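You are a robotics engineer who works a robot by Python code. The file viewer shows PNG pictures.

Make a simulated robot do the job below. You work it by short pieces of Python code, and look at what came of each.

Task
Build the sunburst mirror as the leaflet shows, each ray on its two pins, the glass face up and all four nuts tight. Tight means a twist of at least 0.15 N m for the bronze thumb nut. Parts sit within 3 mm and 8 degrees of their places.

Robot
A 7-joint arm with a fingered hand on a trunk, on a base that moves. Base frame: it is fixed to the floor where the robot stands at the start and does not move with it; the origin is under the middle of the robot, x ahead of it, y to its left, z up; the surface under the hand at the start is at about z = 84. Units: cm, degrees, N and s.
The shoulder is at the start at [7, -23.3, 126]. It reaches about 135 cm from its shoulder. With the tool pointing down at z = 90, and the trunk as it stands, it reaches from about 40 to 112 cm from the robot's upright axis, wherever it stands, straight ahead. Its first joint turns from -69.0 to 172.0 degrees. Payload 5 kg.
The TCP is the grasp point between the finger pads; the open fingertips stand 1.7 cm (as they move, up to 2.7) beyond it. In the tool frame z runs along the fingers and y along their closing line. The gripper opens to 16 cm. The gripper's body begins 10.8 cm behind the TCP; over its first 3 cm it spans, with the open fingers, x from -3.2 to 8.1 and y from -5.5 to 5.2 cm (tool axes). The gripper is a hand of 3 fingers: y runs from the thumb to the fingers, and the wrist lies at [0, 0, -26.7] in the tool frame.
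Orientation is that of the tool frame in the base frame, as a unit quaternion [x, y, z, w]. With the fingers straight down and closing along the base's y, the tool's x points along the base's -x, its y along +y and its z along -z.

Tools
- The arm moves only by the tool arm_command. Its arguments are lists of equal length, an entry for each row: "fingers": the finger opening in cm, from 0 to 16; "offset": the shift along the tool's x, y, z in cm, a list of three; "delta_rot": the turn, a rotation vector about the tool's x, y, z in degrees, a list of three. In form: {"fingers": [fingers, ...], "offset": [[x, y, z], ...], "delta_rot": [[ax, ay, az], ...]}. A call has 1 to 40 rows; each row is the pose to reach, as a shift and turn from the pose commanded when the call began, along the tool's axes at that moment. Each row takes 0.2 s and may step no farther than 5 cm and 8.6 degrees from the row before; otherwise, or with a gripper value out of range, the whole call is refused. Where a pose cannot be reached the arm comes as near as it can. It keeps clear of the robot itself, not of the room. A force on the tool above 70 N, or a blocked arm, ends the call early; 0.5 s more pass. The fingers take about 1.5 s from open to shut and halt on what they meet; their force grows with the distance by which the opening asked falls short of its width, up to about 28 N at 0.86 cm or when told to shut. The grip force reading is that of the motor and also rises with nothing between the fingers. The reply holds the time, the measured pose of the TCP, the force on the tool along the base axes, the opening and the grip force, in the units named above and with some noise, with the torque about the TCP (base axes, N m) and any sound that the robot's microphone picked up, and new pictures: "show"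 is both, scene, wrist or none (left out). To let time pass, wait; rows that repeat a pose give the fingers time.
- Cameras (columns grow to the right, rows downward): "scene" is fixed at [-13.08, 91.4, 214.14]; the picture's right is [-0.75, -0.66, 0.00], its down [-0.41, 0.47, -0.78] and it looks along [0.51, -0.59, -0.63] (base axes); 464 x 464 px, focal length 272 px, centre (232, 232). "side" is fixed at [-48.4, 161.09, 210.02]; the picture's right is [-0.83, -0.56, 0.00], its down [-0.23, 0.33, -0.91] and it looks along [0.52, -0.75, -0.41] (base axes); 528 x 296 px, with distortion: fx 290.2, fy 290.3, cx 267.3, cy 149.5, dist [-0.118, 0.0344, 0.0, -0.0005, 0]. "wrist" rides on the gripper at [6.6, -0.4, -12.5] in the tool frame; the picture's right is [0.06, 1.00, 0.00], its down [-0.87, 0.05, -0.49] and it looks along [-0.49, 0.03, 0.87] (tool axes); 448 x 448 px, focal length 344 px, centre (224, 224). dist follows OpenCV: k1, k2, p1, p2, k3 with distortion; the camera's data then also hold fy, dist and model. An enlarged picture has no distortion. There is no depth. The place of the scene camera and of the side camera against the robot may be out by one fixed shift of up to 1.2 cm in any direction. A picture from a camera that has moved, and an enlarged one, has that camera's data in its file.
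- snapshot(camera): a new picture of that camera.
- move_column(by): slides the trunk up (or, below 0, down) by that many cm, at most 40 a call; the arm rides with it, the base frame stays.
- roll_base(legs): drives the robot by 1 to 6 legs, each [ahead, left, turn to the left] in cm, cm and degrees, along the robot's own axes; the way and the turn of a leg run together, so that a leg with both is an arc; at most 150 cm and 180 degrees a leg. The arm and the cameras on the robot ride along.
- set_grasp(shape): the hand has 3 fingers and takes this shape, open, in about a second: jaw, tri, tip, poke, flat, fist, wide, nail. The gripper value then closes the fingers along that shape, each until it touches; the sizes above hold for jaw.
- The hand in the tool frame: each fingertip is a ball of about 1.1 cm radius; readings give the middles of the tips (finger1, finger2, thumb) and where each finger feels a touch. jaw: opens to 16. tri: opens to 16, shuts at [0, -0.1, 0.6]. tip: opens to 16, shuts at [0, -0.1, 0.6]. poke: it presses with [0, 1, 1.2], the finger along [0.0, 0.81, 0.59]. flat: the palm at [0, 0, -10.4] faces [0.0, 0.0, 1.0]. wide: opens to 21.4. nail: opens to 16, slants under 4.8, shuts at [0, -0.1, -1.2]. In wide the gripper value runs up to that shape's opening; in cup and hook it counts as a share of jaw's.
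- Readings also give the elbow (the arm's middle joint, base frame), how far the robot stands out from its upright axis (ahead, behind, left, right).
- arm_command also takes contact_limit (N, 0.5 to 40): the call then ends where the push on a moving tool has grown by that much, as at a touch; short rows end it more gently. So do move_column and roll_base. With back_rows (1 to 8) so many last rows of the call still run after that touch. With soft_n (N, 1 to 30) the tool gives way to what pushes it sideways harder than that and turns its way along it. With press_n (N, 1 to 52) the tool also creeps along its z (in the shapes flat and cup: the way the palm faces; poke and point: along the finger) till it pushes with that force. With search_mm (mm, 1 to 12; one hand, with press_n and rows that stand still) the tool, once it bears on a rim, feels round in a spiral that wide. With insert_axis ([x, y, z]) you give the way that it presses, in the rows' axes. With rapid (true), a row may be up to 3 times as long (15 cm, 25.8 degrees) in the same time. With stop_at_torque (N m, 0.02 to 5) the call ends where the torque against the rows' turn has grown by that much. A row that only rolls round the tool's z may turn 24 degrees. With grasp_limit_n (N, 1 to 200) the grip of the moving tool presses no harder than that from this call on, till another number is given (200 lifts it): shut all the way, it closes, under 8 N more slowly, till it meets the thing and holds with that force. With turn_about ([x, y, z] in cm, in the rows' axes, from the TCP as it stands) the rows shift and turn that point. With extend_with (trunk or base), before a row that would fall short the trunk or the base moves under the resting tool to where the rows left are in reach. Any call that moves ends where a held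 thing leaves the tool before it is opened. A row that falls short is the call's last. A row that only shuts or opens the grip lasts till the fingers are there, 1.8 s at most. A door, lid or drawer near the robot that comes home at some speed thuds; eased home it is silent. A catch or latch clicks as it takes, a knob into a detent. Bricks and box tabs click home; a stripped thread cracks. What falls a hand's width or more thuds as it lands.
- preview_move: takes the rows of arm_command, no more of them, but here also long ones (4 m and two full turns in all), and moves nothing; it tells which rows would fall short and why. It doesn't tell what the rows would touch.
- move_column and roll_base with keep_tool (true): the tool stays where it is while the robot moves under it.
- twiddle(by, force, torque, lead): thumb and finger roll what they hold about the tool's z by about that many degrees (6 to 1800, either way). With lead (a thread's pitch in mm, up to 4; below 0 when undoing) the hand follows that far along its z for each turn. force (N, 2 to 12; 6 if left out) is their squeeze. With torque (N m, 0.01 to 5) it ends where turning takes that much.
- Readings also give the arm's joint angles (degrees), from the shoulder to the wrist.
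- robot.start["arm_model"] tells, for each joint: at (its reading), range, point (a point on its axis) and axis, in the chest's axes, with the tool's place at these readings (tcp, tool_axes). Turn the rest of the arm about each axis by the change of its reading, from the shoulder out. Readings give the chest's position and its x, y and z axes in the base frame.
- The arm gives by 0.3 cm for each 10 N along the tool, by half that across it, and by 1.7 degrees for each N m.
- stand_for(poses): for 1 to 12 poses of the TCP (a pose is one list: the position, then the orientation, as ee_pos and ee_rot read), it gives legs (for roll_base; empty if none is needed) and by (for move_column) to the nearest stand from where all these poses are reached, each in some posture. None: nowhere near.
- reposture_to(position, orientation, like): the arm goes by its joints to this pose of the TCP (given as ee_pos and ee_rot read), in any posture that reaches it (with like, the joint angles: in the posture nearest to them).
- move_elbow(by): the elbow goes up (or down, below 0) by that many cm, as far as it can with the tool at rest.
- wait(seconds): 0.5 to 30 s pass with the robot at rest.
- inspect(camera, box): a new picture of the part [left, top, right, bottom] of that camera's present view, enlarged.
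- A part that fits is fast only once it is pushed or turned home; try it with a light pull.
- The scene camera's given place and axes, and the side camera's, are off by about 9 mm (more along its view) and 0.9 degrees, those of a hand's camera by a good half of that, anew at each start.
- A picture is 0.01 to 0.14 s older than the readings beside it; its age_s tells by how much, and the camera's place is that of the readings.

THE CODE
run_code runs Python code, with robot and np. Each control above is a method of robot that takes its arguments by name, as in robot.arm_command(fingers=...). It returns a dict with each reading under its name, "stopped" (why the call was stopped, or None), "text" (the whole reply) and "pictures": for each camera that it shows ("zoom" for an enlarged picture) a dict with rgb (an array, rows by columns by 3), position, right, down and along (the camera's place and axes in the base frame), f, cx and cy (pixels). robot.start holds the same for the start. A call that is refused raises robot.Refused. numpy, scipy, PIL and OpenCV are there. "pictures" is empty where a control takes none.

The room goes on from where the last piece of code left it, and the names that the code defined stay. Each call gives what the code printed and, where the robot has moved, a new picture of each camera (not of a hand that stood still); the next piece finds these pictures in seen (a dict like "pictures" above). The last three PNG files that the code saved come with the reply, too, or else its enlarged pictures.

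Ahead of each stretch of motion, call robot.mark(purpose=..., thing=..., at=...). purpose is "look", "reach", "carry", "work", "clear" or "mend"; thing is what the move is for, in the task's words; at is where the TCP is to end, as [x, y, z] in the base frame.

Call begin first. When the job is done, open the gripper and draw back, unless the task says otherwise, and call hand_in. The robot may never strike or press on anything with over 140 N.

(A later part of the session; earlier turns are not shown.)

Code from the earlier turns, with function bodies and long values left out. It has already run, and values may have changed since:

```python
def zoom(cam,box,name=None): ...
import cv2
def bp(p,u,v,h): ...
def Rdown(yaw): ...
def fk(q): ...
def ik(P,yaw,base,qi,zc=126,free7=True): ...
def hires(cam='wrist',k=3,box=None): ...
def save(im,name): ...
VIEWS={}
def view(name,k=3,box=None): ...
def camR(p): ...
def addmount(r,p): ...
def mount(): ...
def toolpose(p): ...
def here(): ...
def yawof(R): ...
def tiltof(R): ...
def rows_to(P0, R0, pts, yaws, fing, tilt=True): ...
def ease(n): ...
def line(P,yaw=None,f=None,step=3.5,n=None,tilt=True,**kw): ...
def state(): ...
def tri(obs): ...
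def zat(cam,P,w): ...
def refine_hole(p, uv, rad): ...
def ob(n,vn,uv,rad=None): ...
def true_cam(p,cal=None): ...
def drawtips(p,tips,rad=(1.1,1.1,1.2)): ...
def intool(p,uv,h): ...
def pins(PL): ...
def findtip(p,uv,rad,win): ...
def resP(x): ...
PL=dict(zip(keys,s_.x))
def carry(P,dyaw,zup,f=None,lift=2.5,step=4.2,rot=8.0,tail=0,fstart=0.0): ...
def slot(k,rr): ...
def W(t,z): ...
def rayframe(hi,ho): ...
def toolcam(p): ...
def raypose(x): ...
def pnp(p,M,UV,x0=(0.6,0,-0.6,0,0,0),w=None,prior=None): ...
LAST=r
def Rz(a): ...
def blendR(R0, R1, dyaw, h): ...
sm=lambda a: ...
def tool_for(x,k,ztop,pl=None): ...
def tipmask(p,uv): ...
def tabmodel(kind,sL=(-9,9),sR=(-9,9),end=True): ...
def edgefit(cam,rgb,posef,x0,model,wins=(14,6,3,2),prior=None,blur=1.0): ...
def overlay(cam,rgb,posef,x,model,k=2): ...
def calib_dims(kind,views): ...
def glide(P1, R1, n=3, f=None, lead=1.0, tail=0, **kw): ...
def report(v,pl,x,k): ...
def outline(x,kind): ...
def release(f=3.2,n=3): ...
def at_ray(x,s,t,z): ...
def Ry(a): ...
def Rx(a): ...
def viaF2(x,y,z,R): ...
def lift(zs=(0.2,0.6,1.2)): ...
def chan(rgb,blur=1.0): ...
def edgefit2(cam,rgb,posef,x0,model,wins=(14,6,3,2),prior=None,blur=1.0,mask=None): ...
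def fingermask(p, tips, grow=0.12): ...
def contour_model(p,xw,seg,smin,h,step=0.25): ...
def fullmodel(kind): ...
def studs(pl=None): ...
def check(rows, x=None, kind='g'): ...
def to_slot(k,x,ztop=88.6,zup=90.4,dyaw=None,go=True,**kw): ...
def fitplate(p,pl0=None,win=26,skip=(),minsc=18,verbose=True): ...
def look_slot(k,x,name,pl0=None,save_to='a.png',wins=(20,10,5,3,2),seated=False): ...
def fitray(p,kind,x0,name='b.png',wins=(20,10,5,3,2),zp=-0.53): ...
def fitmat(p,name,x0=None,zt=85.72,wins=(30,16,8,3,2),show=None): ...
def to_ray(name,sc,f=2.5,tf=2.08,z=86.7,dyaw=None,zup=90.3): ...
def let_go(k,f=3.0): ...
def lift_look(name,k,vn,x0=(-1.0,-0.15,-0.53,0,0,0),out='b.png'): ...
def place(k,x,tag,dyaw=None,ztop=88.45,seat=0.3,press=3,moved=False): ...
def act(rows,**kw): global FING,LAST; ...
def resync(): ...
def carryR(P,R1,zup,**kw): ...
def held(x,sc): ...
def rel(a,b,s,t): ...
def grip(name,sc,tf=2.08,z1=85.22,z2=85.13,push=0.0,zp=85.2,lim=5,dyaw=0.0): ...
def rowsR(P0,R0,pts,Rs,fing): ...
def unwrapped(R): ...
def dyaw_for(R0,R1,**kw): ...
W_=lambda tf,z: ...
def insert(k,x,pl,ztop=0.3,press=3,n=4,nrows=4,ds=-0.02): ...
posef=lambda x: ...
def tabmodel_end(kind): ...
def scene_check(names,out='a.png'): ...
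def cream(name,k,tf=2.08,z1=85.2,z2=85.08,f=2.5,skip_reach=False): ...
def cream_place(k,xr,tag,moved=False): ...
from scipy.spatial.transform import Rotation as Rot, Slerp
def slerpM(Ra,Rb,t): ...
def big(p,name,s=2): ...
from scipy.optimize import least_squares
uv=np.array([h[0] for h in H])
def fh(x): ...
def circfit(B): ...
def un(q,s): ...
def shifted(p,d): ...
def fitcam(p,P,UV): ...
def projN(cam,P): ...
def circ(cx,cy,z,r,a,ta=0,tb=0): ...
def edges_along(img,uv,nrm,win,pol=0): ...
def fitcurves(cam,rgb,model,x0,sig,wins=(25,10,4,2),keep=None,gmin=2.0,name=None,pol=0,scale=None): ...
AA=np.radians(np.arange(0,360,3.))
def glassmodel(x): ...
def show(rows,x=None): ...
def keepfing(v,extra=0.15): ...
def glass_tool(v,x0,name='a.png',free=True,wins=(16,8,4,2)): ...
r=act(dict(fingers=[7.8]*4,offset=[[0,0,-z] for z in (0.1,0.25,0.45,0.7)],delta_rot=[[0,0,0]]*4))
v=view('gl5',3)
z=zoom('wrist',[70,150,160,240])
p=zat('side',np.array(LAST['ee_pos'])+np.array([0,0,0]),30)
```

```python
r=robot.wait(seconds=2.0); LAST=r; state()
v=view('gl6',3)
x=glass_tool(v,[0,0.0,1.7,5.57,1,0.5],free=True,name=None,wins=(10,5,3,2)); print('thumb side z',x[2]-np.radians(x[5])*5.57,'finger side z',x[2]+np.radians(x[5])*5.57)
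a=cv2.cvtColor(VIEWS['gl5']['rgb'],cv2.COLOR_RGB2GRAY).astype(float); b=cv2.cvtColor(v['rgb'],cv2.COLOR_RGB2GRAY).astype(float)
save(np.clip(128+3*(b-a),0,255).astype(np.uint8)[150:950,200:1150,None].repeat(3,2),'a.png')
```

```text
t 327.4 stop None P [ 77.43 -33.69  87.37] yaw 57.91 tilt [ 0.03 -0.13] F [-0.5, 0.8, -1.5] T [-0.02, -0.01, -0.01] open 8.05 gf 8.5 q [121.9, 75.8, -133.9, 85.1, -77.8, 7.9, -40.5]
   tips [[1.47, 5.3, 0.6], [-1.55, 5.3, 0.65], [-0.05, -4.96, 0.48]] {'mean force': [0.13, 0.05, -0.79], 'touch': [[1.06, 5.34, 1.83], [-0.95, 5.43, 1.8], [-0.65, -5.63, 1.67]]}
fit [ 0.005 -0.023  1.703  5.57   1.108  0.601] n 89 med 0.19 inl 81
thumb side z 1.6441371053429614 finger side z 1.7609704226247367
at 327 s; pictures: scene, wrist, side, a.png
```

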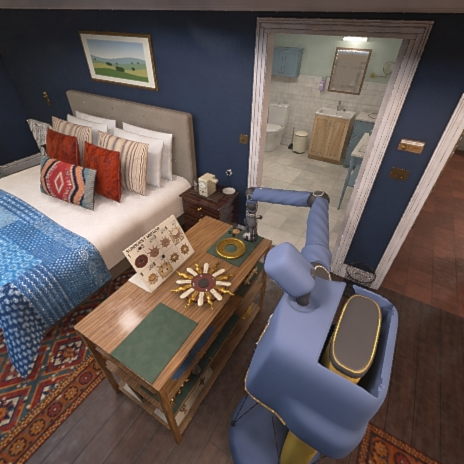

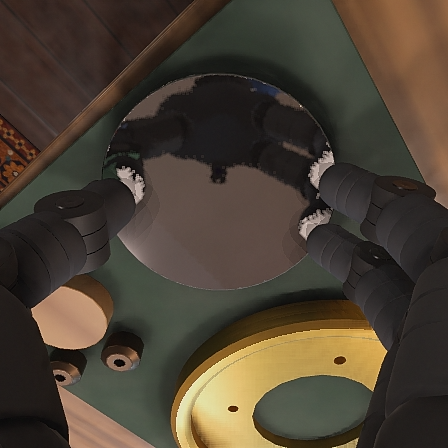

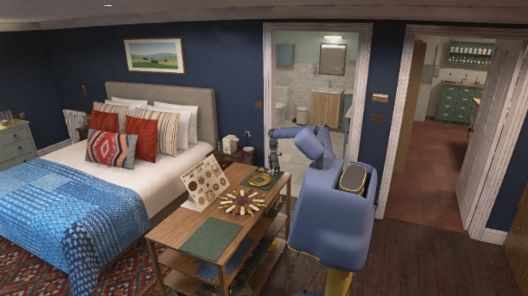

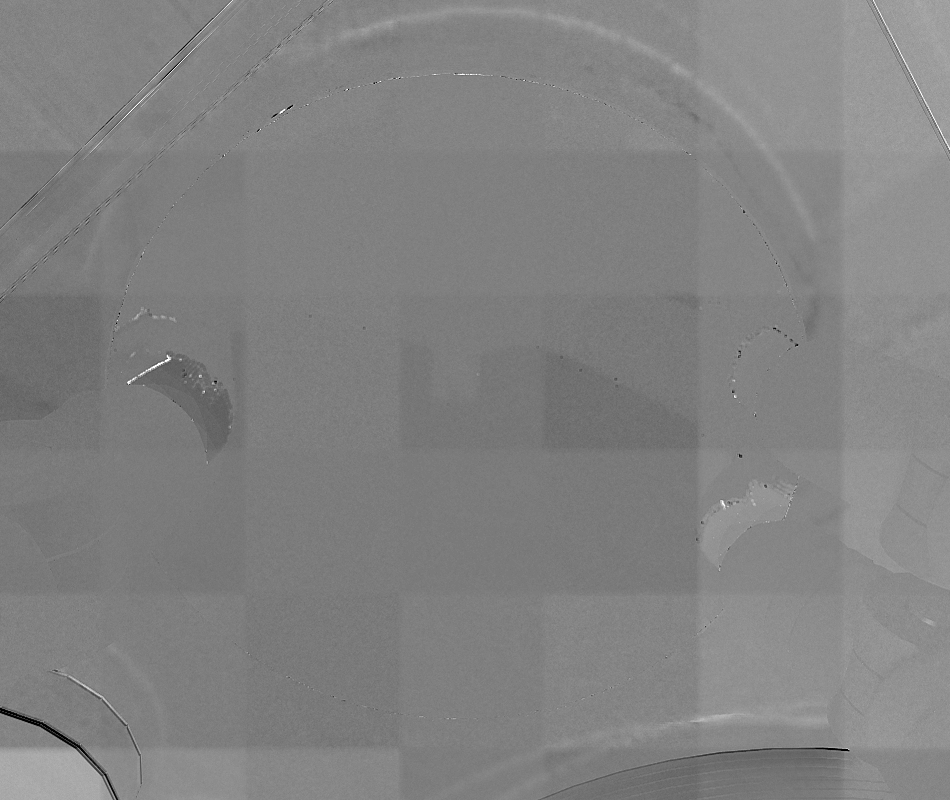

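```python
v0=VIEWS['start']; v1=VIEWS['gl1']; c0=true_cam(v0); c1=true_cam(v1)
save(cv2.resize(v0['rgb'][0:680,320:1000],None,fx=1.6,fy=1.6,interpolation=cv2.INTER_CUBIC),'a.png')
save(cv2.resize(v1['rgb'][840:1344,440:1240],None,fx=1.5,fy=1.5,interpolation=cv2.INTER_CUBIC),'b.png')
hs=np.array([[729,791],[492,890]])*1344/1008
H1=np.array([refine_hole(v1,h,13)[0] for h in hs]); print(H1)
for z in (85.6,85.75,85.9): print(z,np.array([bp(c1,u,w,z) for u,w in H1]).round(2).tolist(),np.array([bp(c0,u,w,z) for u,w in uv])[[0,3]].round(2).tolist())
```

```text
[[ 971.895 1055.376]
 [ 656.075 1186.993]]
85.6 [[76.25, -19.97, 85.6], [84.73, -18.53, 85.6]] [[76.34, -19.94, 85.6], [84.77, -18.56, 85.6]]
85.75 [[76.24, -20.16, 85.75], [84.64, -18.74, 85.75]] [[76.32, -19.92, 85.75], [84.72, -18.54, 85.75]]
85.9 [[76.22, -20.35, 85.9], [84.54, -18.94, 85.9]] [[76.3, -19.9, 85.9], [84.66, -18.53, 85.9]]
at 327 s; pictures: a.png, b.png
```

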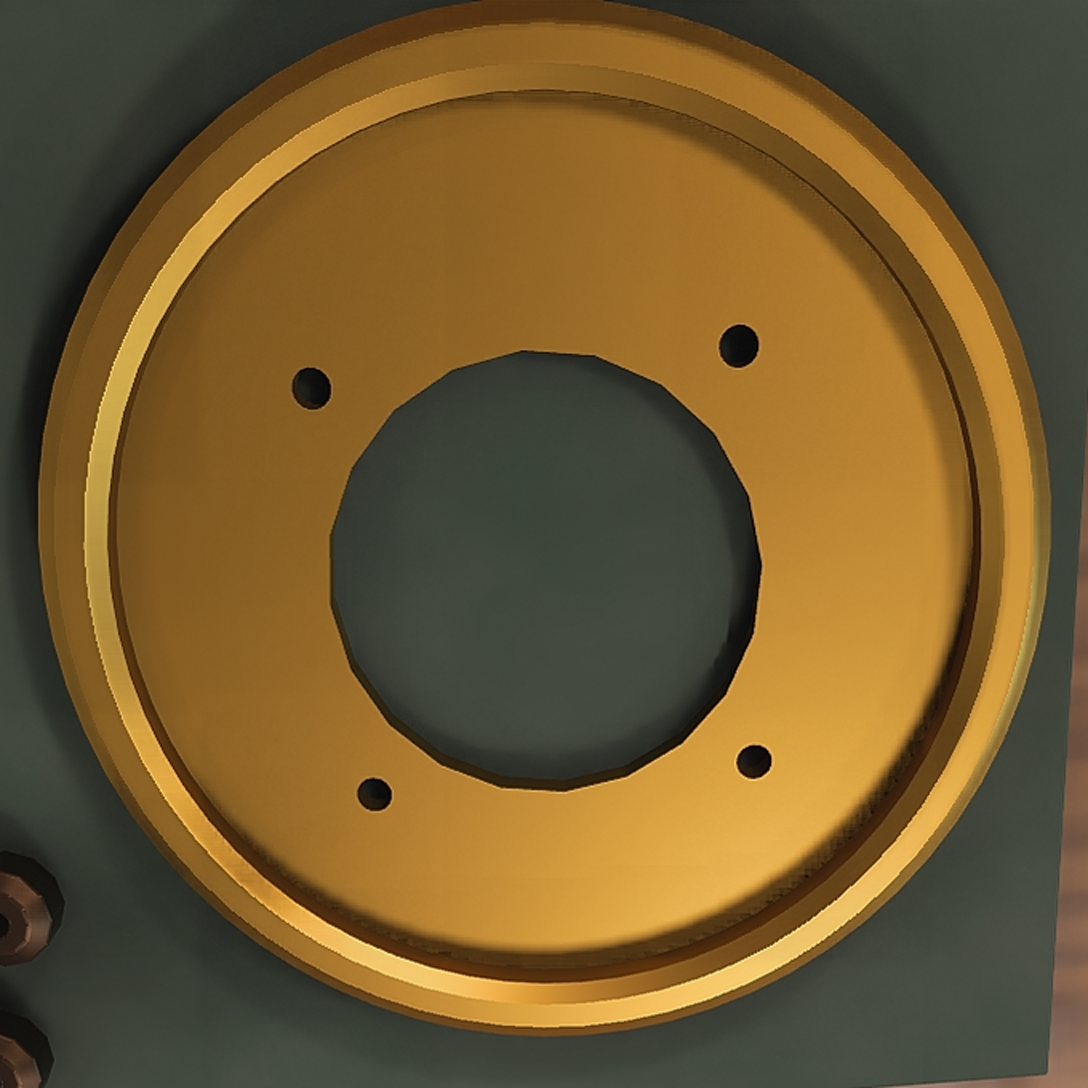

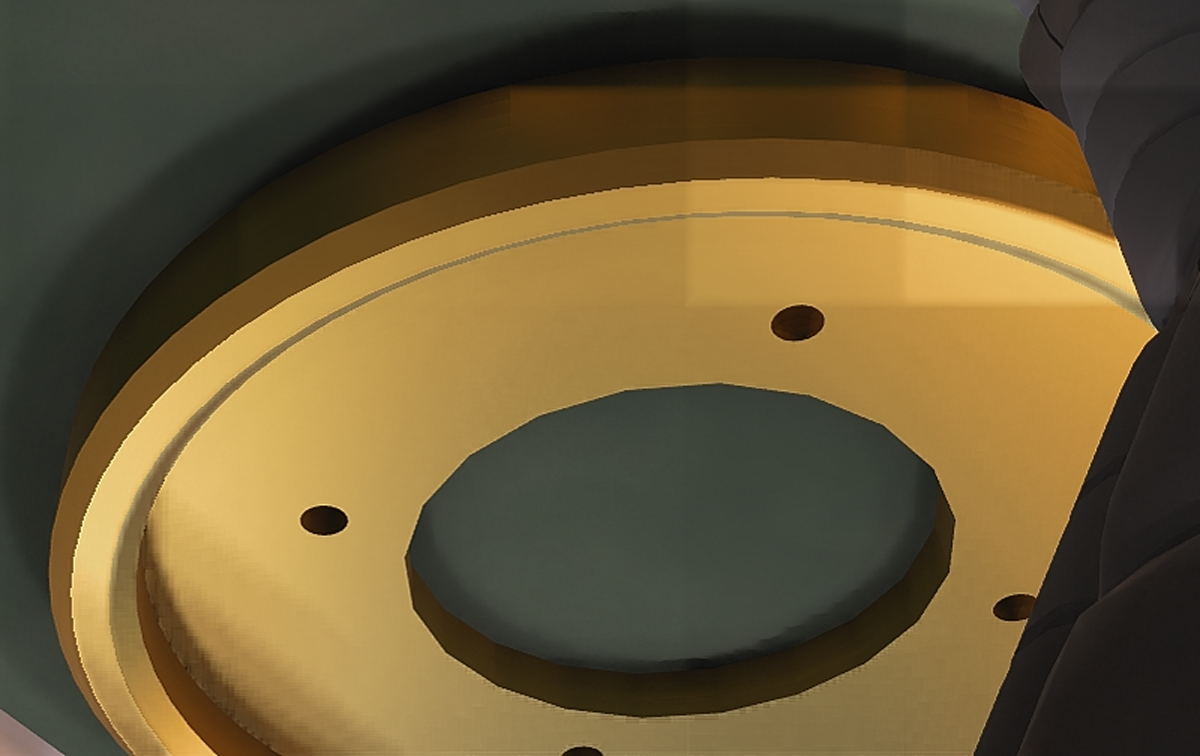

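```python
def cr0(q): return (np.array(q,float)+0.5)/1.6-0.5+[320,0]
def cr1(q): return (np.array(q,float)+0.5)/1.5-0.5+[440,840]
# frame pose per view from the holes
def framepose(cam,UV,x0,idx):
    f=lambda x:(projN(cam,fh(x)[idx])-UV).ravel(); r=least_squares(f,x0); return r.x,np.abs(r.fun).max()
F0,e0=framepose(c0,uv,[79.8,-15,85.8,-125.7],[0,3,2,1]); print(F0,e0)
H1b=np.r_[H1,cr1([[1017,607]])]
F1,e1=framepose(c1,H1b,[79.8,-15,85.7,-125.7],[0,1,3]); print(F1,e1)
rings={'wall top':([[39,520],[1050,530],[548,1036],[230,110],[880,120]],[[770,138],[460,186],[200,312],[50,580],[1000,165]]),
 'top outer':([[55,520],[1033,530],[548,1027],[548,22]],[[770,178],[460,221],[200,356],[71,590],[1000,207]]),
 'top inner':([[84,520],[1003,530],[548,1003],[548,62]],[[770,212],[460,260],[240,372],[109,605]]),
 'inner wall top':([[108,520],[981,530],[548,982],[548,90]],[[137,590],[160,672],[230,745]]),
 'hole top':([[330,570],[761,570],[548,790],[548,352]],[[720,384],[407,560],[650,716],[954,522]]),}
for k,(a,b) in rings.items():
    A=cr0(a); B=cr1(b)
    def f(x):
        o=[]
        for cam,F,Q in ((c0,F0,A),(c1,F1,B)):
            for q in Q:
                P=bp(cam,q[0],q[1],F[2]+x[1]); o.append(np.hypot(P[0]-F[0],P[1]-F[1])-x[0])
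        return o
    r=least_squares(f,[10,1]); print(k,r.x.round(2),np.abs(r.fun).max().round(2))
for q in cr1([[760,57],[450,106],[170,262]]):
    print([round(float(np.hypot(*(bp(c1,q[0],q[1],F1[2]-d)[:2]-F1[:2]))),2) for d in (0.8,0.9,1.0,1.1,1.2)])
q=cr1([650,672]); print([round(float(np.hypot(*(bp(c1,q[0],q[1],F1[2]-d)[:2]-F1[:2]))),2) for d in (0.8,0.9,1.0,1.1,1.2)])
print('hole dia',[np.linalg.norm(bp(c0,*cr0([293,388]),F0[2])-bp(c0,*cr0([331,388]),F0[2])),np.linalg.norm(bp(c1,*cr1([300,520]),F1[2])-bp(c1,*cr1([348,520]),F1[2]))])
```

```text
[  79.811  -15.04    85.817 -125.636] 0.20121686897596192
[  79.72   -15.325   85.797 -125.516] 0.40884973628703847
wall top [10.32  0.77] 0.1
top outer [9.91 1.04] 0.05
top inner [9.31 1.06] 0.03
inner wall top [8.97 0.49] 0.07
hole top [4.52 0.  ] 0.03
[10.32, 10.24, 10.15, 10.06, 9.98]
[10.24, 10.16, 10.07, 9.98, 9.89]
[10.3, 10.25, 10.2, 10.14, 10.09]
[4.58, 4.76, 4.94, 5.12, 5.3]
hole dia [np.float64(0.7541402284759614), np.float64(0.7830117260786952)]
at 327 s; pictures: none, as the robot has not moved
```

```python
def smoothpath(W,vmax=3.5,acc=0.8,v0=0.5,v1=0.5,rad=2.5,nmin=1):
    W=np.array(W,float); segs=[W[0]]
    for i in range(1,len(W)-1):
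        a,b,c_=W[i-1],W[i],W[i+1]; la=np.linalg.norm(b-a); lc=np.linalg.norm(c_-b)
        ra=min(rad,la*(0.7 if i==1 else 0.5)); rc=min(rad*2,lc*(0.7 if i==len(W)-2 else 0.5))
        if i==len(W)-2 and len(W)>3: ra=min(rad*2,la*0.5); rc=min(rad,lc*0.7)
        p=b+(a-b)*ra/la; q=b+(c_-b)*rc/lc
        for t in np.linspace(0,1,12): segs.append((1-t)**2*p+2*t*(1-t)*b+t*t*q)
    segs.append(W[-1]); S=np.array(segs); d=np.r_[0,np.cumsum(np.linalg.norm(np.diff(S,axis=0),axis=1))]; L=d[-1]
    n=max(nmin,2)
    while True:
        i=np.arange(n); vv=np.minimum(np.minimum(v0+acc*i,v1+acc*(n-1-i)),vmax)
        if vv.sum()>=L: break
        n+=1
    s=np.cumsum(vv)*L/vv.sum()
    return np.stack([np.interp(s,d,S[:,k]) for k in range(3)],1),s/L
def turnpath(R0,R1,u,dyaw=None,a=0.08,b=0.95):
    t=np.clip((u-a)/(b-a),0,1)
    if dyaw is None: dyaw=(yawof(R1)-yawof(R0)+180)%360-180
    Z=lambda d:Rot.from_euler('z',d,degrees=True).as_matrix()
    Rres=Z(-dyaw)@R1
    return [Z(dyaw*k)@slerpM(R0,Rres,k) for k in t]
P0,R0=here(); print(P0,yawof(R0))
PC=np.array([PL['cx'],PL['cy']]); print(PL)
goal=np.r_[PC,91.5]
pts,u=smoothpath([P0,P0+[0,0,3.4],np.r_[PC+(P0[:2]-PC)*0.33,91.7],goal],vmax=3.6,acc=0.6,v0=0.5,v1=0.5,rad=1.5)
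R1=Rdown(16.95).as_matrix()@Rot.from_euler('x',-0.5,degrees=True).as_matrix()
Rs=turnpath(R0,R1,u)
rows=rowsR(P0,R0,list(pts),Rs,[7.8]*len(pts)); show(rows); print(robot.preview_move(**rows)['text'])
# glass normal in the base frame at the goal (tool-frame slope b about x)
nb=R1@np.array([0,-np.radians(0.6),1]); print(nb)
```

```text
[ 77.426 -33.686  87.366] 57.90970319021842
{'cx': 70.86, 'cy': 19.93, 'ph': 16.95, 'z': 86.87, 'rgi': np.float64(8.267102024478465), 'rgo': np.float64(10.16273533432421), 'rci': np.float64(8.660779898933296), 'rco': np.float64(9.756595064351284)}
[ 77.43 -33.69  87.84] 57.9 7.8
[ 77.43 -33.69  88.88] 57.9 7.8
[ 77.36 -33.13  90.29] 57.9 7.8
[ 77.11 -31.07  90.83] 57.3 7.8
[ 76.77 -28.35  90.9 ] 55.0 7.8
[ 76.37 -25.07  90.99] 52.3 7.8
[ 75.96 -21.69  91.08] 49.4 7.8
[ 75.54 -18.32  91.17] 46.6 7.8
[ 75.13 -14.95  91.25] 43.8 7.8
[ 74.72 -11.57  91.34] 41.0 7.8
[74.3  -8.2  91.43] 38.1 7.8
[73.89 -4.82 91.52] 35.3 7.8
[73.48 -1.45 91.6 ] 32.5 7.8
[73.06  1.93 91.68] 29.7 7.8
[72.65  5.3  91.67] 26.8 7.8
[72.24  8.68 91.63] 24.0 7.8
[71.84 11.96 91.59] 21.3 7.8
[71.5  14.68 91.56] 19.0 7.8
[71.24 16.84 91.53] 17.2 7.8
[71.04 18.43 91.52] 17.0 7.8
[70.92 19.46 91.51] 17.0 7.8
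[70.86 19.93 91.5 ] 17.0 7.8
every row is in reach
fingertips at the last pose, as now bent (base frame): [[68.2, 24.7, 90.8], [71.1, 25.6, 90.8], [72.6, 15.3, 90.8]]
[ 0.001 -0.002 -1.   ]
at 327 s; pictures: scene, wrist, side
```

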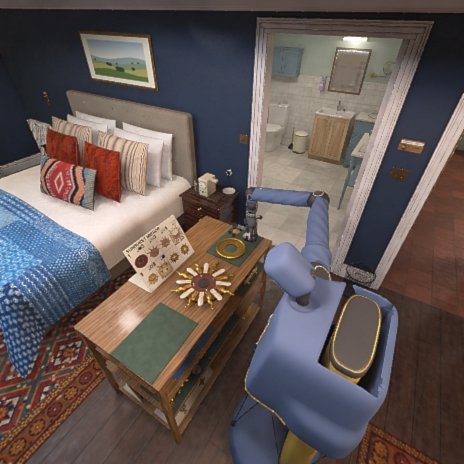

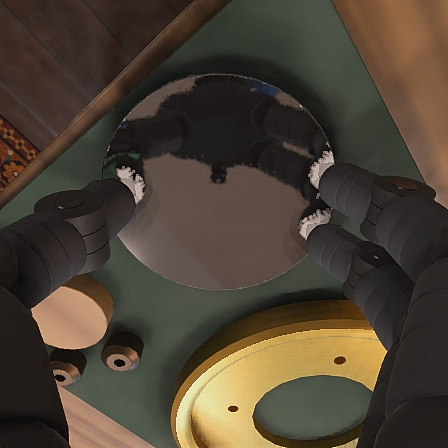

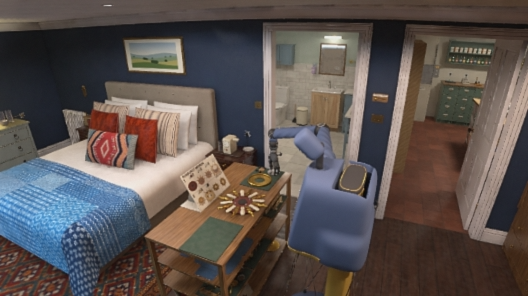

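```python
robot.mark(purpose='carry',thing='glass',at=[70.86,19.93,88.7])
r=act(rows); state()
v=view('gl7',3)
xt=glass_tool(v,[0,0.0,1.7,5.57,1,0.5],free=True,name='a.png',wins=(10,5,3,2))
plc,obs=fitplate(v,None)
```

```text
t 332.3 stop None P [71.22 20.02 91.31] yaw 16.93 tilt [-0.07  0.48] F [0.2, 0.1, -0.7] T [0.01, 0.01, 0.04] open 8.04 gf 8.6 q [112.4, 44.7, -118.4, 117.4, -71.7, 8.2, 63.1]
   tips [[1.47, 5.3, 0.6], [-1.55, 5.3, 0.65], [-0.05, -4.96, 0.48]] {'touch': [[0.95, 5.36, 1.79], [-1.01, 5.33, 1.8], [-0.64, -5.63, 1.72]]}
fit [-0.047 -0.095  1.692  5.57   0.9   -0.08 ] n 89 med 0.48 inl 56
plate [70.776 20.013 16.925 86.852] n 17 / 17 rms 1.15
at 332 s; pictures: scene, wrist, side, a.png
```

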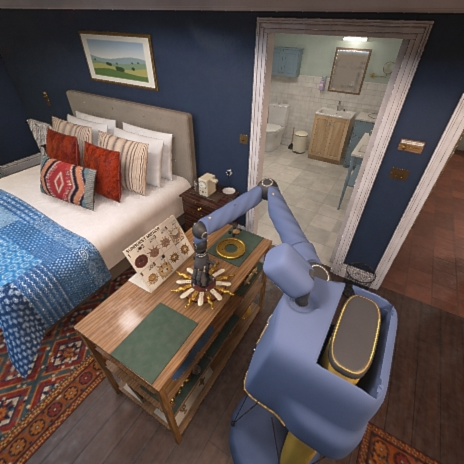

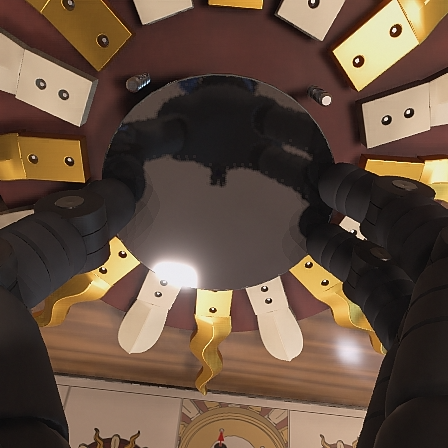

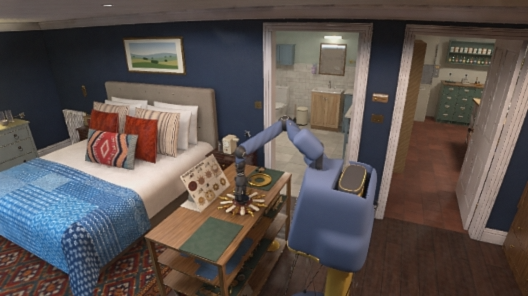

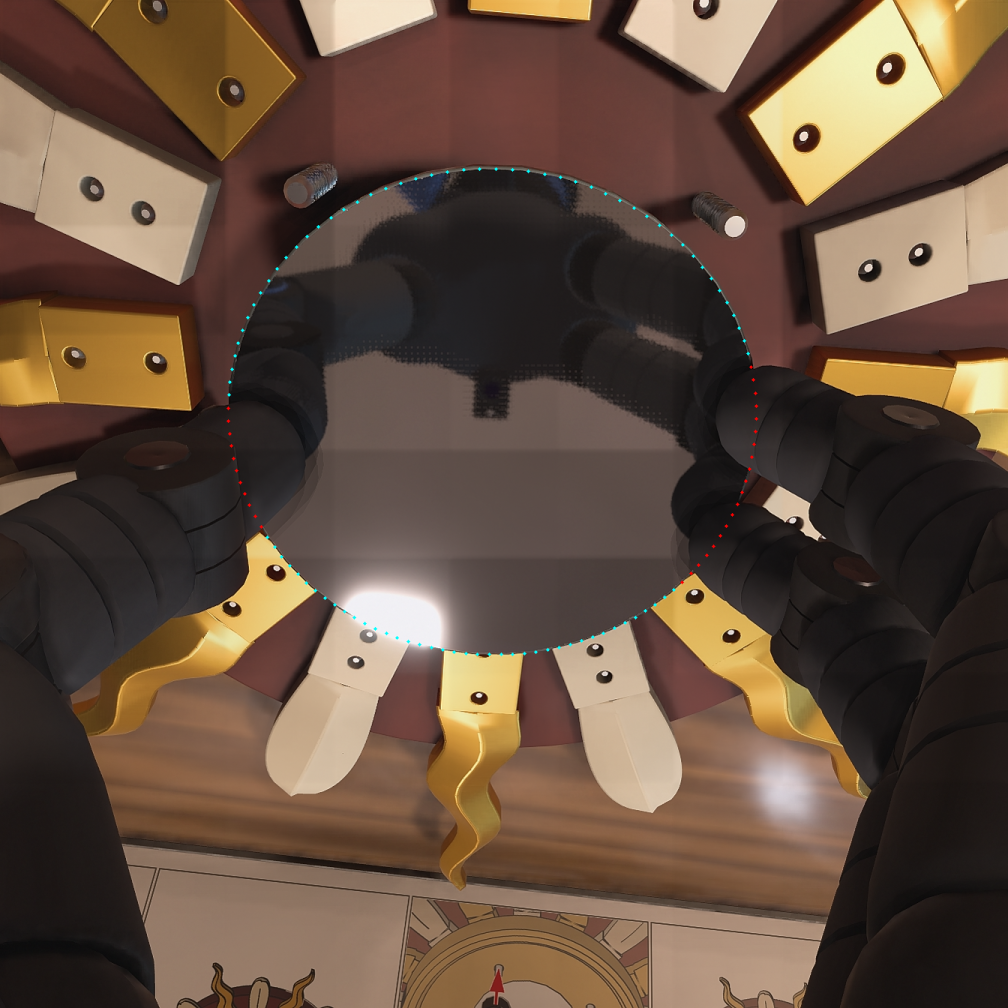

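```python
def studfit(v,plc,name=None,zt=1.93,idx=range(4),rad=0.22):
    cam=true_cam(v); out={}
    for i in idx:
        S=np.array(studs(plc))[i]
        uvc=projN(cam,[[*S,plc['z']+zt]])[0]
        out[i]=uvc
    return out
cam=true_cam(v); print(studfit(v,plc))
Pv,Rv=toolpose(v); print('plate centre in tool',Rv.T@(np.array([plc['cx'],plc['cy'],88.8])-Pv))
im=v['rgb'].copy()
for S in np.array(studs(plc)):
    for z,r_ in ((plc['z']+1.93,0.22),(plc['z']-0.82,0.3)):
        for q in projN(cam,circ(*S,z,r_,AA[::5])): cv2.circle(im,(int(round(q[0])),int(round(q[1]))),1,(0,255,0),-1)
for q in projN(toolcam(v),glassmodel([0.005,-0.023,1.703,5.57,1.108,0.6])[0]): cv2.circle(im,(int(round(q[0])),int(round(q[1]))),1,(0,255,255),-1)
save(cv2.resize(im[170:520,290:1050],None,fx=1.8,fy=1.8,interpolation=cv2.INTER_CUBIC),'a.png')
im2=VIEWS['gl6']['rgb'].copy()
for q in projN(toolcam(v),glassmodel([0.005,-0.023,1.703,5.57,1.108,0.6])[0]): cv2.circle(im2,(int(round(q[0])),int(round(q[1]))),1,(0,255,255),-1)
save(cv2.resize(im2[170:520,290:1050],None,fx=1.8,fy=1.8,interpolation=cv2.INTER_CUBIC),'b.png')
save(cv2.resize(im[650:950,330:1000],None,fx=1.8,fy=1.8,interpolation=cv2.INTER_CUBIC),'c.png')
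```

```text
{0: array([880.279, 777.396]), 1: array([980.799, 305.775]), 2: array([396.161, 261.207]), 3: array([424.212, 750.957])}
plate centre in tool [0.434 0.104 2.511]
at 332 s; pictures: a.png, b.png, c.png
```

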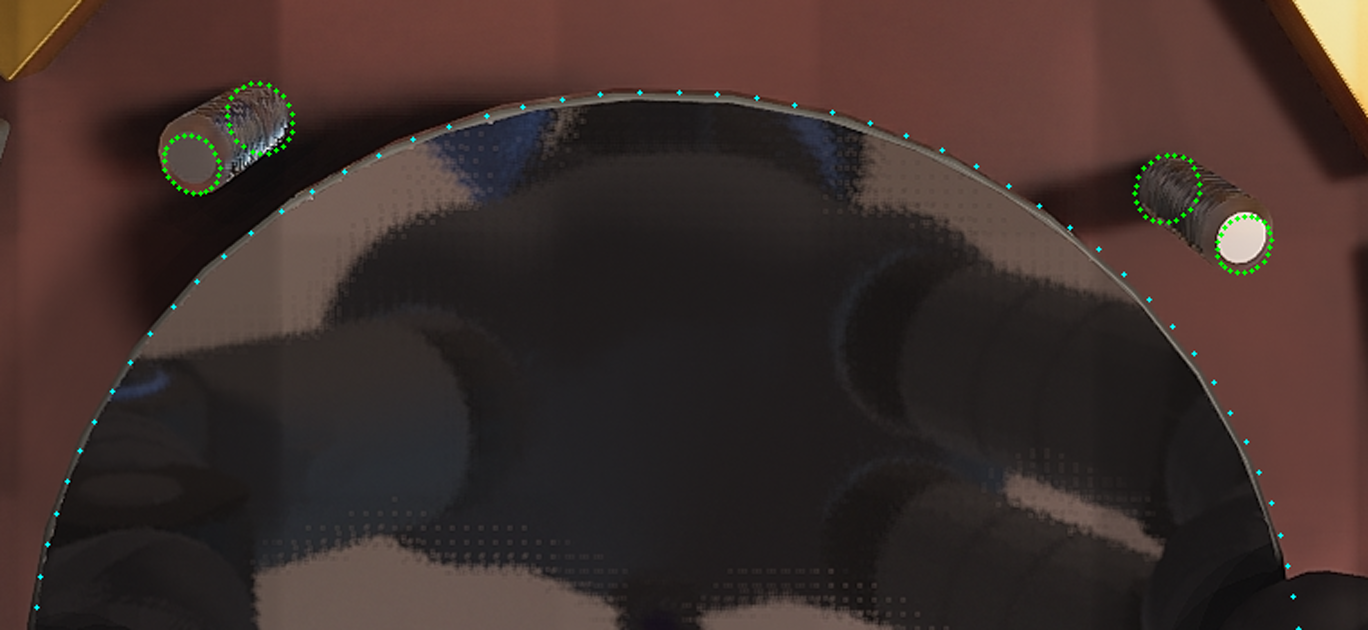

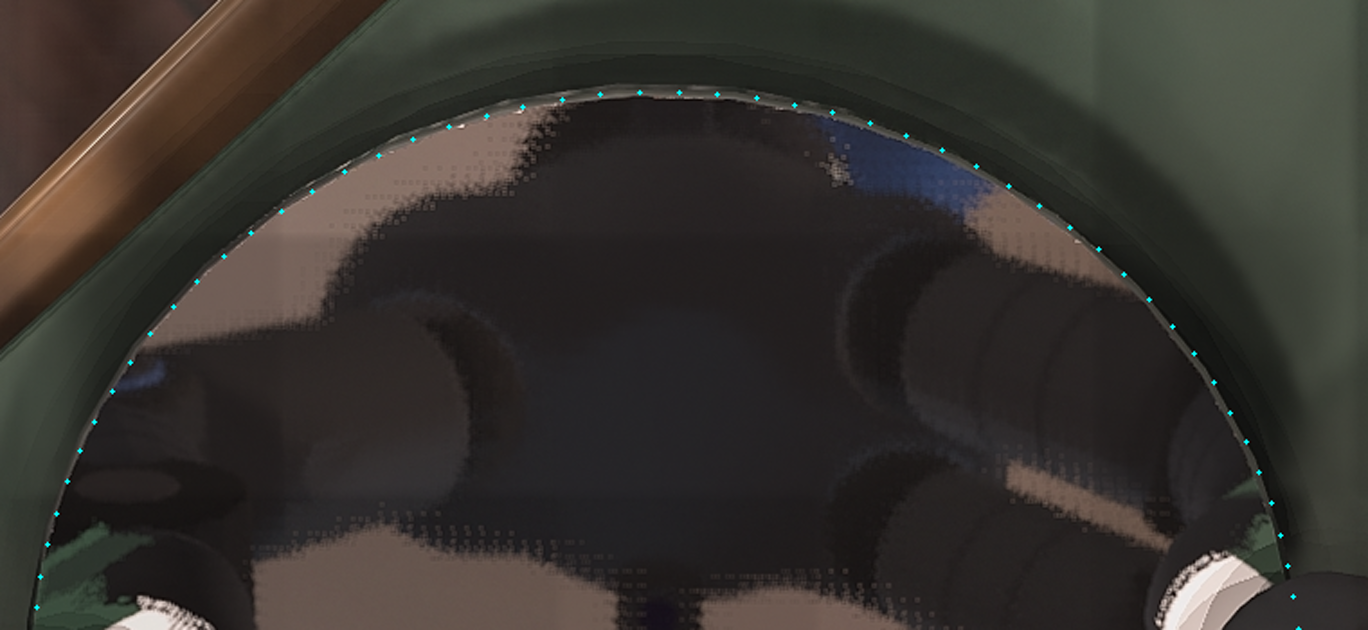

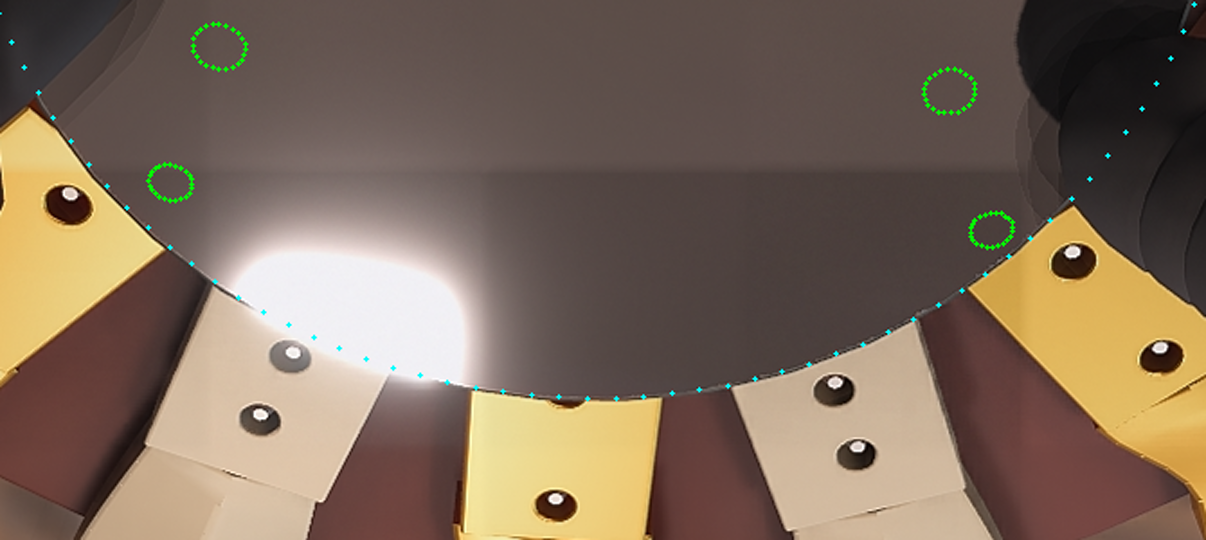

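```python
d=np.array([0.45,0.19,0.22])
r=act(dict(fingers=[7.8]*2,offset=[list(d*np.array([0.6,0.6,0.3])),list(d)],delta_rot=[[0,0,0]]*2)); state()
def glass_vs_studs(nm,out='a.png'):
    v=view(nm,3)
    xt=glass_tool(v,[-0.02,-0.08,1.7,5.57,1,0],free=True,name=None,wins=(6,4,2))
    plc,obs=fitplate(v,None); Pv,Rv=toolpose(v); cam=true_cam(v)
    pc=Rv.T@(np.array([plc['cx'],plc['cy'],(Pv+Rv@xt[:3])[2]])-Pv)
    print('plate axis minus glass centre (tool)',(pc-xt[:3]).round(3),'glass top over pin tips',round((Pv+Rv@xt[:3])[2]-plc['z'],2))
    im=v['rgb'].copy()
    for S in np.array(studs(plc)):
        for q in projN(cam,circ(*S,plc['z']+1.93,0.22,AA[::5])): cv2.circle(im,(int(round(q[0])),int(round(q[1]))),1,(0,255,0),-1)
    for q in projN(toolcam(v),glassmodel(xt)[0]): cv2.circle(im,(int(round(q[0])),int(round(q[1]))),1,(0,255,255),-1)
    save(cv2.resize(im[150:950,250:1080],None,fx=1.4,fy=1.4,interpolation=cv2.INTER_CUBIC),out)
    return v,xt,plc,pc-xt[:3]
v,xt,plc,dd=glass_vs_studs('gl8')
```

```text
t 333.3 stop None P [70.77 20.15 91.08] yaw 16.89 tilt [-0.    0.42] F [-0.1, -0.5, -0.5] T [0.0, -0.04, 0.01] open 8.04 gf 7.5 q [112.2, 44.7, -118.2, 118.0, -71.6, 7.9, 63.7]
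   tips [[1.47, 5.3, 0.6], [-1.55, 5.3, 0.65], [-0.05, -4.96, 0.48]] {'touch': [[0.92, 5.4, 1.77], [-0.88, 5.41, 1.75], [-0.67, -5.63, 1.7]]}
fit [-0.046 -0.103  1.687  5.57   0.795 -0.359] n 87 med 0.55 inl 67
plate [70.819 19.949 16.878 86.848] n 21 / 21 rms 1.24
plate axis minus glass centre (tool) [ 0.061 -0.116 -0.001] glass top over pin tips 2.54
at 333 s; pictures: scene, wrist, side, a.png
```

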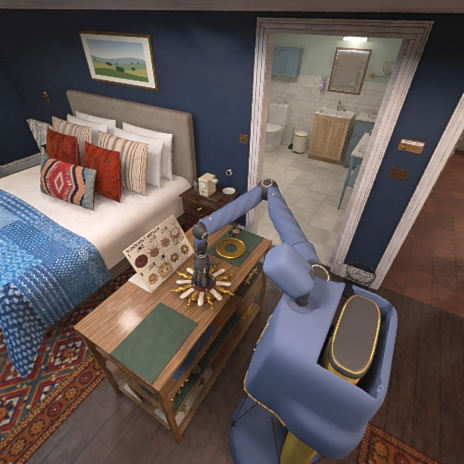

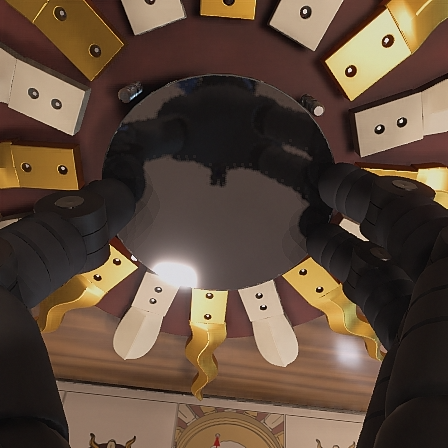

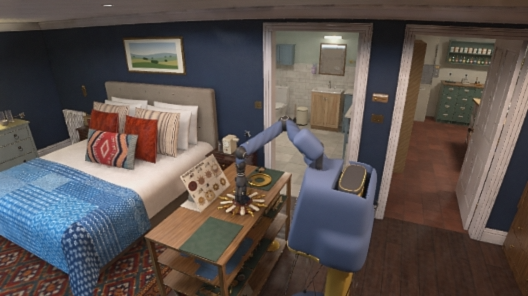

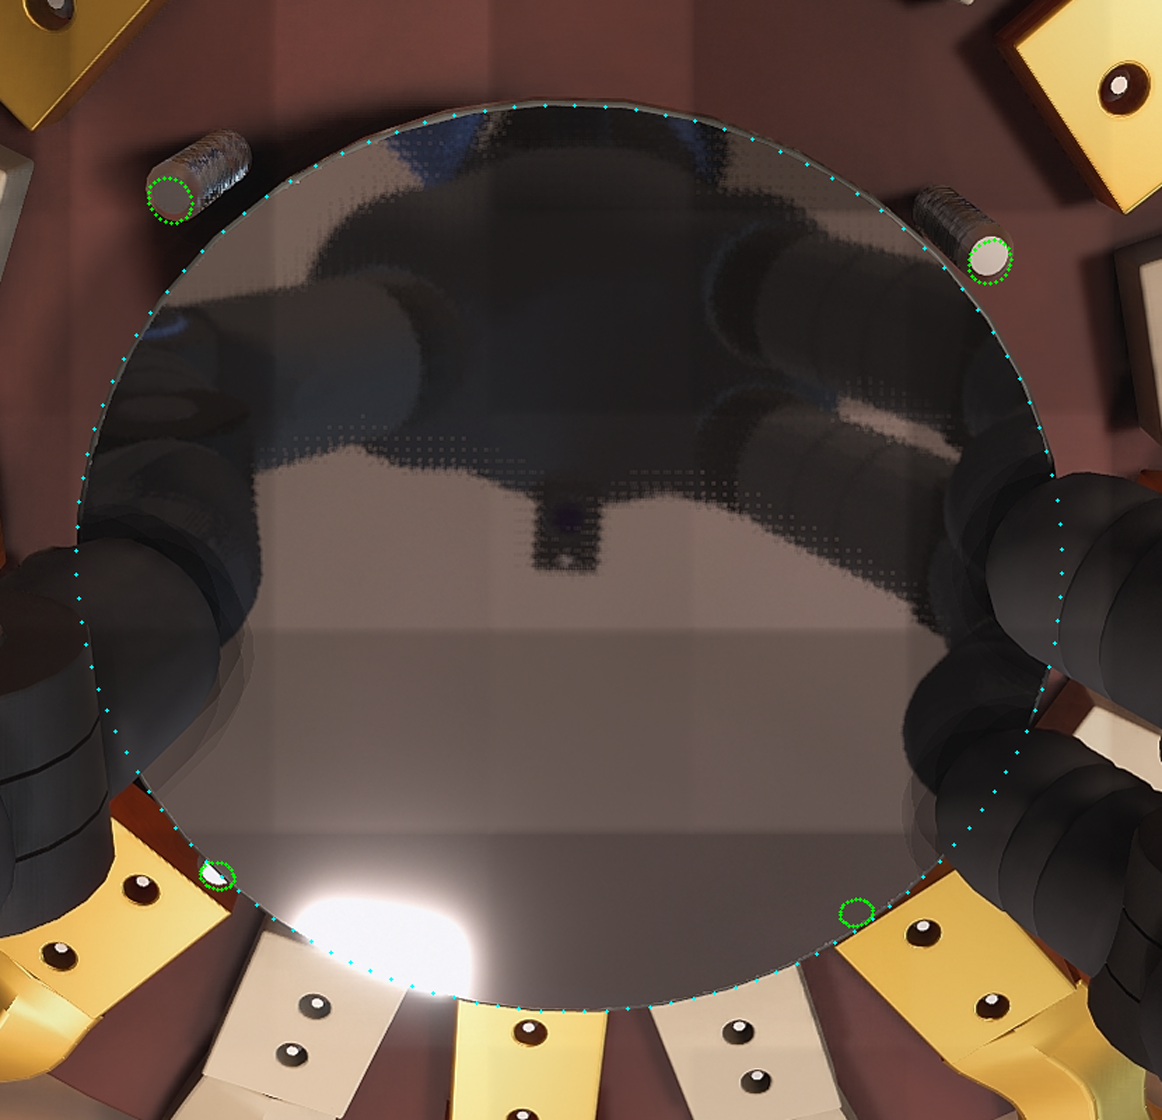

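```python
P0,R0=here()
dxy=R0@np.array([0.05,-0.11,0]); dxy[2]=0
zs=[0.05,0.2,0.45,0.8,1.3,1.8,2.15,2.4,2.6,2.75]
pts=[P0+dxy-[0,0,z] for z in zs]
rows=rowsR(P0,R0,pts,[R0]*len(zs),[7.8]*len(zs))
r=act(rows,contact_limit=3.0); state()
v,xt,plc,dd=glass_vs_studs('gl9')
```

```text
t 335.9 stop stopped in row 10: the force on the tool changed by as much as was asked; the commanded pose now lies on the row's line, as far along as the tool got P [70.52 20.04 88.61] yaw 16.90 tilt [-0.08  0.47] F [-0.3, 0.1, -1.2] T [0.01, 0.02, 0.0] open 8.04 gf 8.1 q [110.0, 44.7, -118.6, 117.5, -70.7, 5.8, 63.3]
   tips [[1.47, 5.3, 0.6], [-1.55, 5.3, 0.65], [-0.05, -4.96, 0.48]] {'touch': [[0.88, 5.42, 1.73], [-0.9, 5.37, 1.75], [-0.75, -5.59, 1.72]]}
fit [-0.017 -0.09   1.717  5.57   0.761 -0.222] n 89 med 0.41 inl 67
plate [70.535 19.956 16.873 86.83 ] n 19 / 19 rms 1.37
plate axis minus glass centre (tool) [ 0.033 -0.011 -0.   ] glass top over pin tips 0.06
at 336 s; pictures: scene, wrist, side, a.png
```

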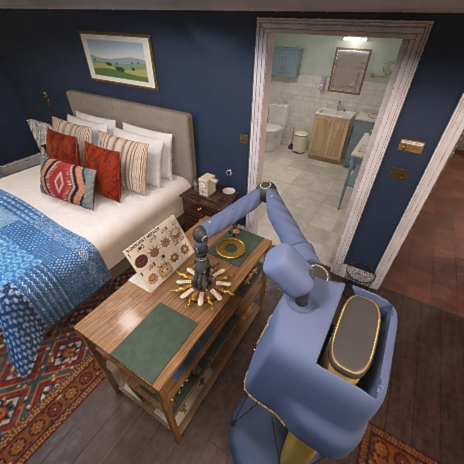

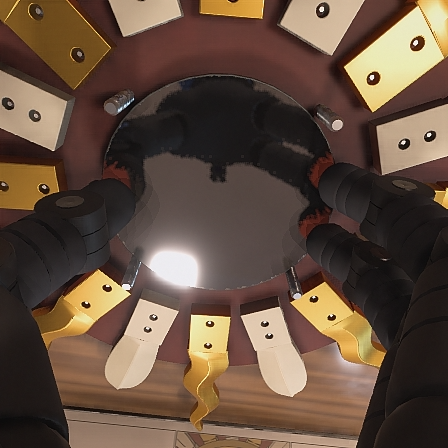

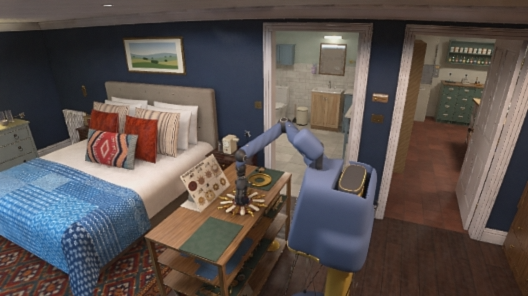

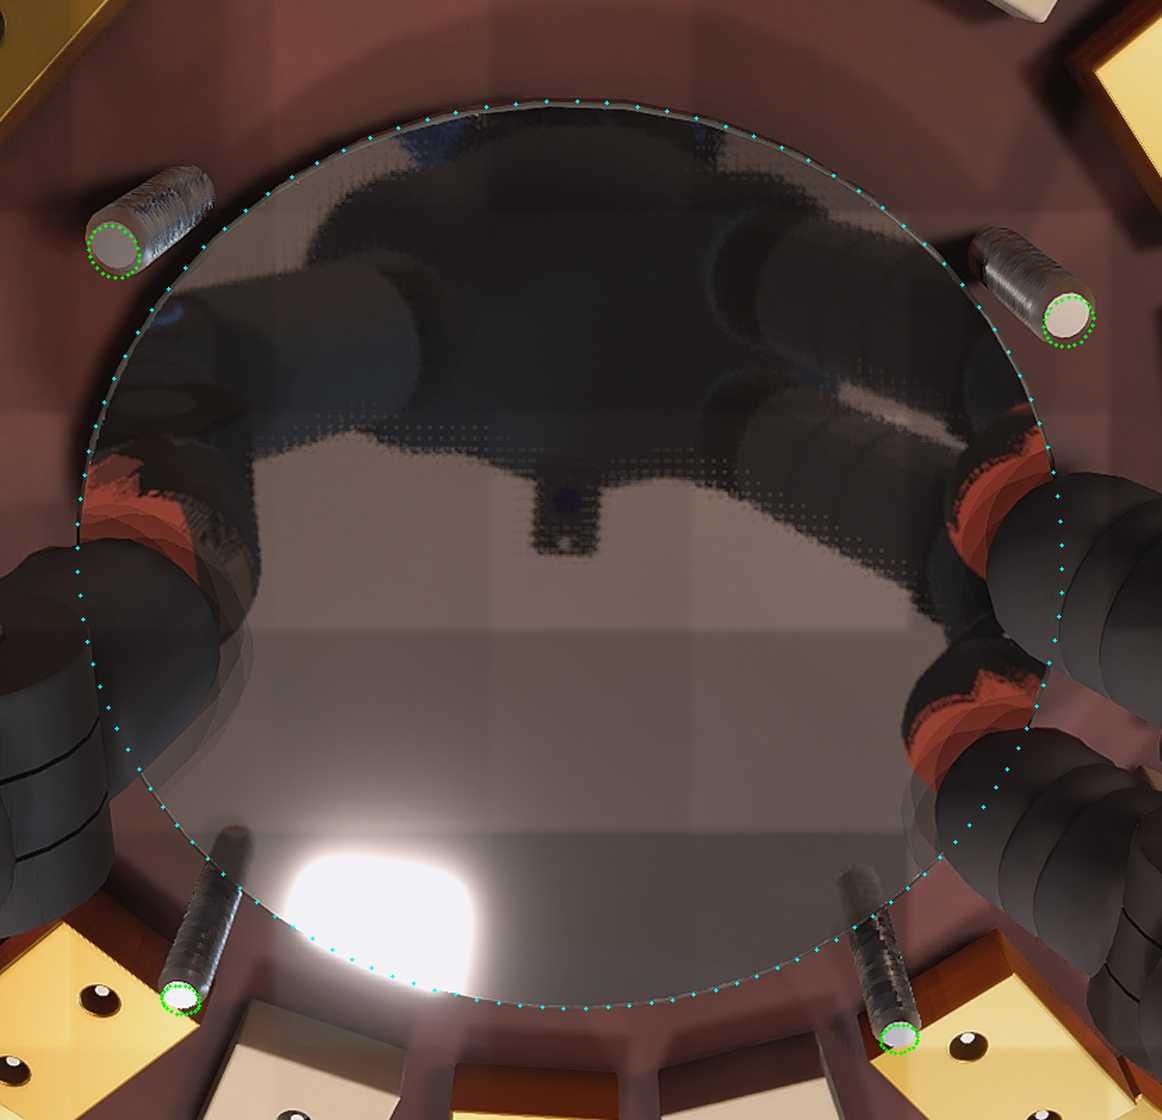

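```python
robot.mark(purpose='clear',thing='glass',at=[70.8,19.95,90.0])
P0,R0=here()
zs=[0,0.03,0.15,0.6,1.4]
rows=rowsR(P0,R0,[P0+[0,0,z] for z in zs],[R0]*5,[8.5,9.0,9.3,9.8,10.6])
r=act(rows); state()
v=view('gl10',3); plc,obs=fitplate(v,None)
xg=fitcurves(true_cam(v),v['rgb'],glassmodel,[plc['cx'],plc['cy'],plc['z']+0.1,5.57,0,0],[1,1,1,0.001,10,10],name='a.png',keep=keepfing(v),wins=(12,6,3,2))
print('glass vs plate',xg[:3]-[plc['cx'],plc['cy'],plc['z']])
```

```text
t 338.2 stop None P [70.72 20.03 90.12] yaw 16.88 tilt [0.02 0.52] F [0.2, 0.3, 0.1] T [0.03, 0.02, 0.01] open 10.18 gf 0.0 q [110.9, 45.0, -117.9, 117.8, -71.6, 6.8, 63.5]
   tips [[1.54, 6.31, 0.72], [-1.48, 6.29, 0.73], [0.04, -6.48, 0.49]] {}
plate [70.809 19.97  16.861 86.948] n 19 / 19 rms 1.46
fit [70.861 19.96  86.936  5.57   0.715  1.213] n 120 med 0.53 inl 95
glass vs plate [ 0.053 -0.01  -0.012]
at 338 s; pictures: scene, wrist, side, a.png
```

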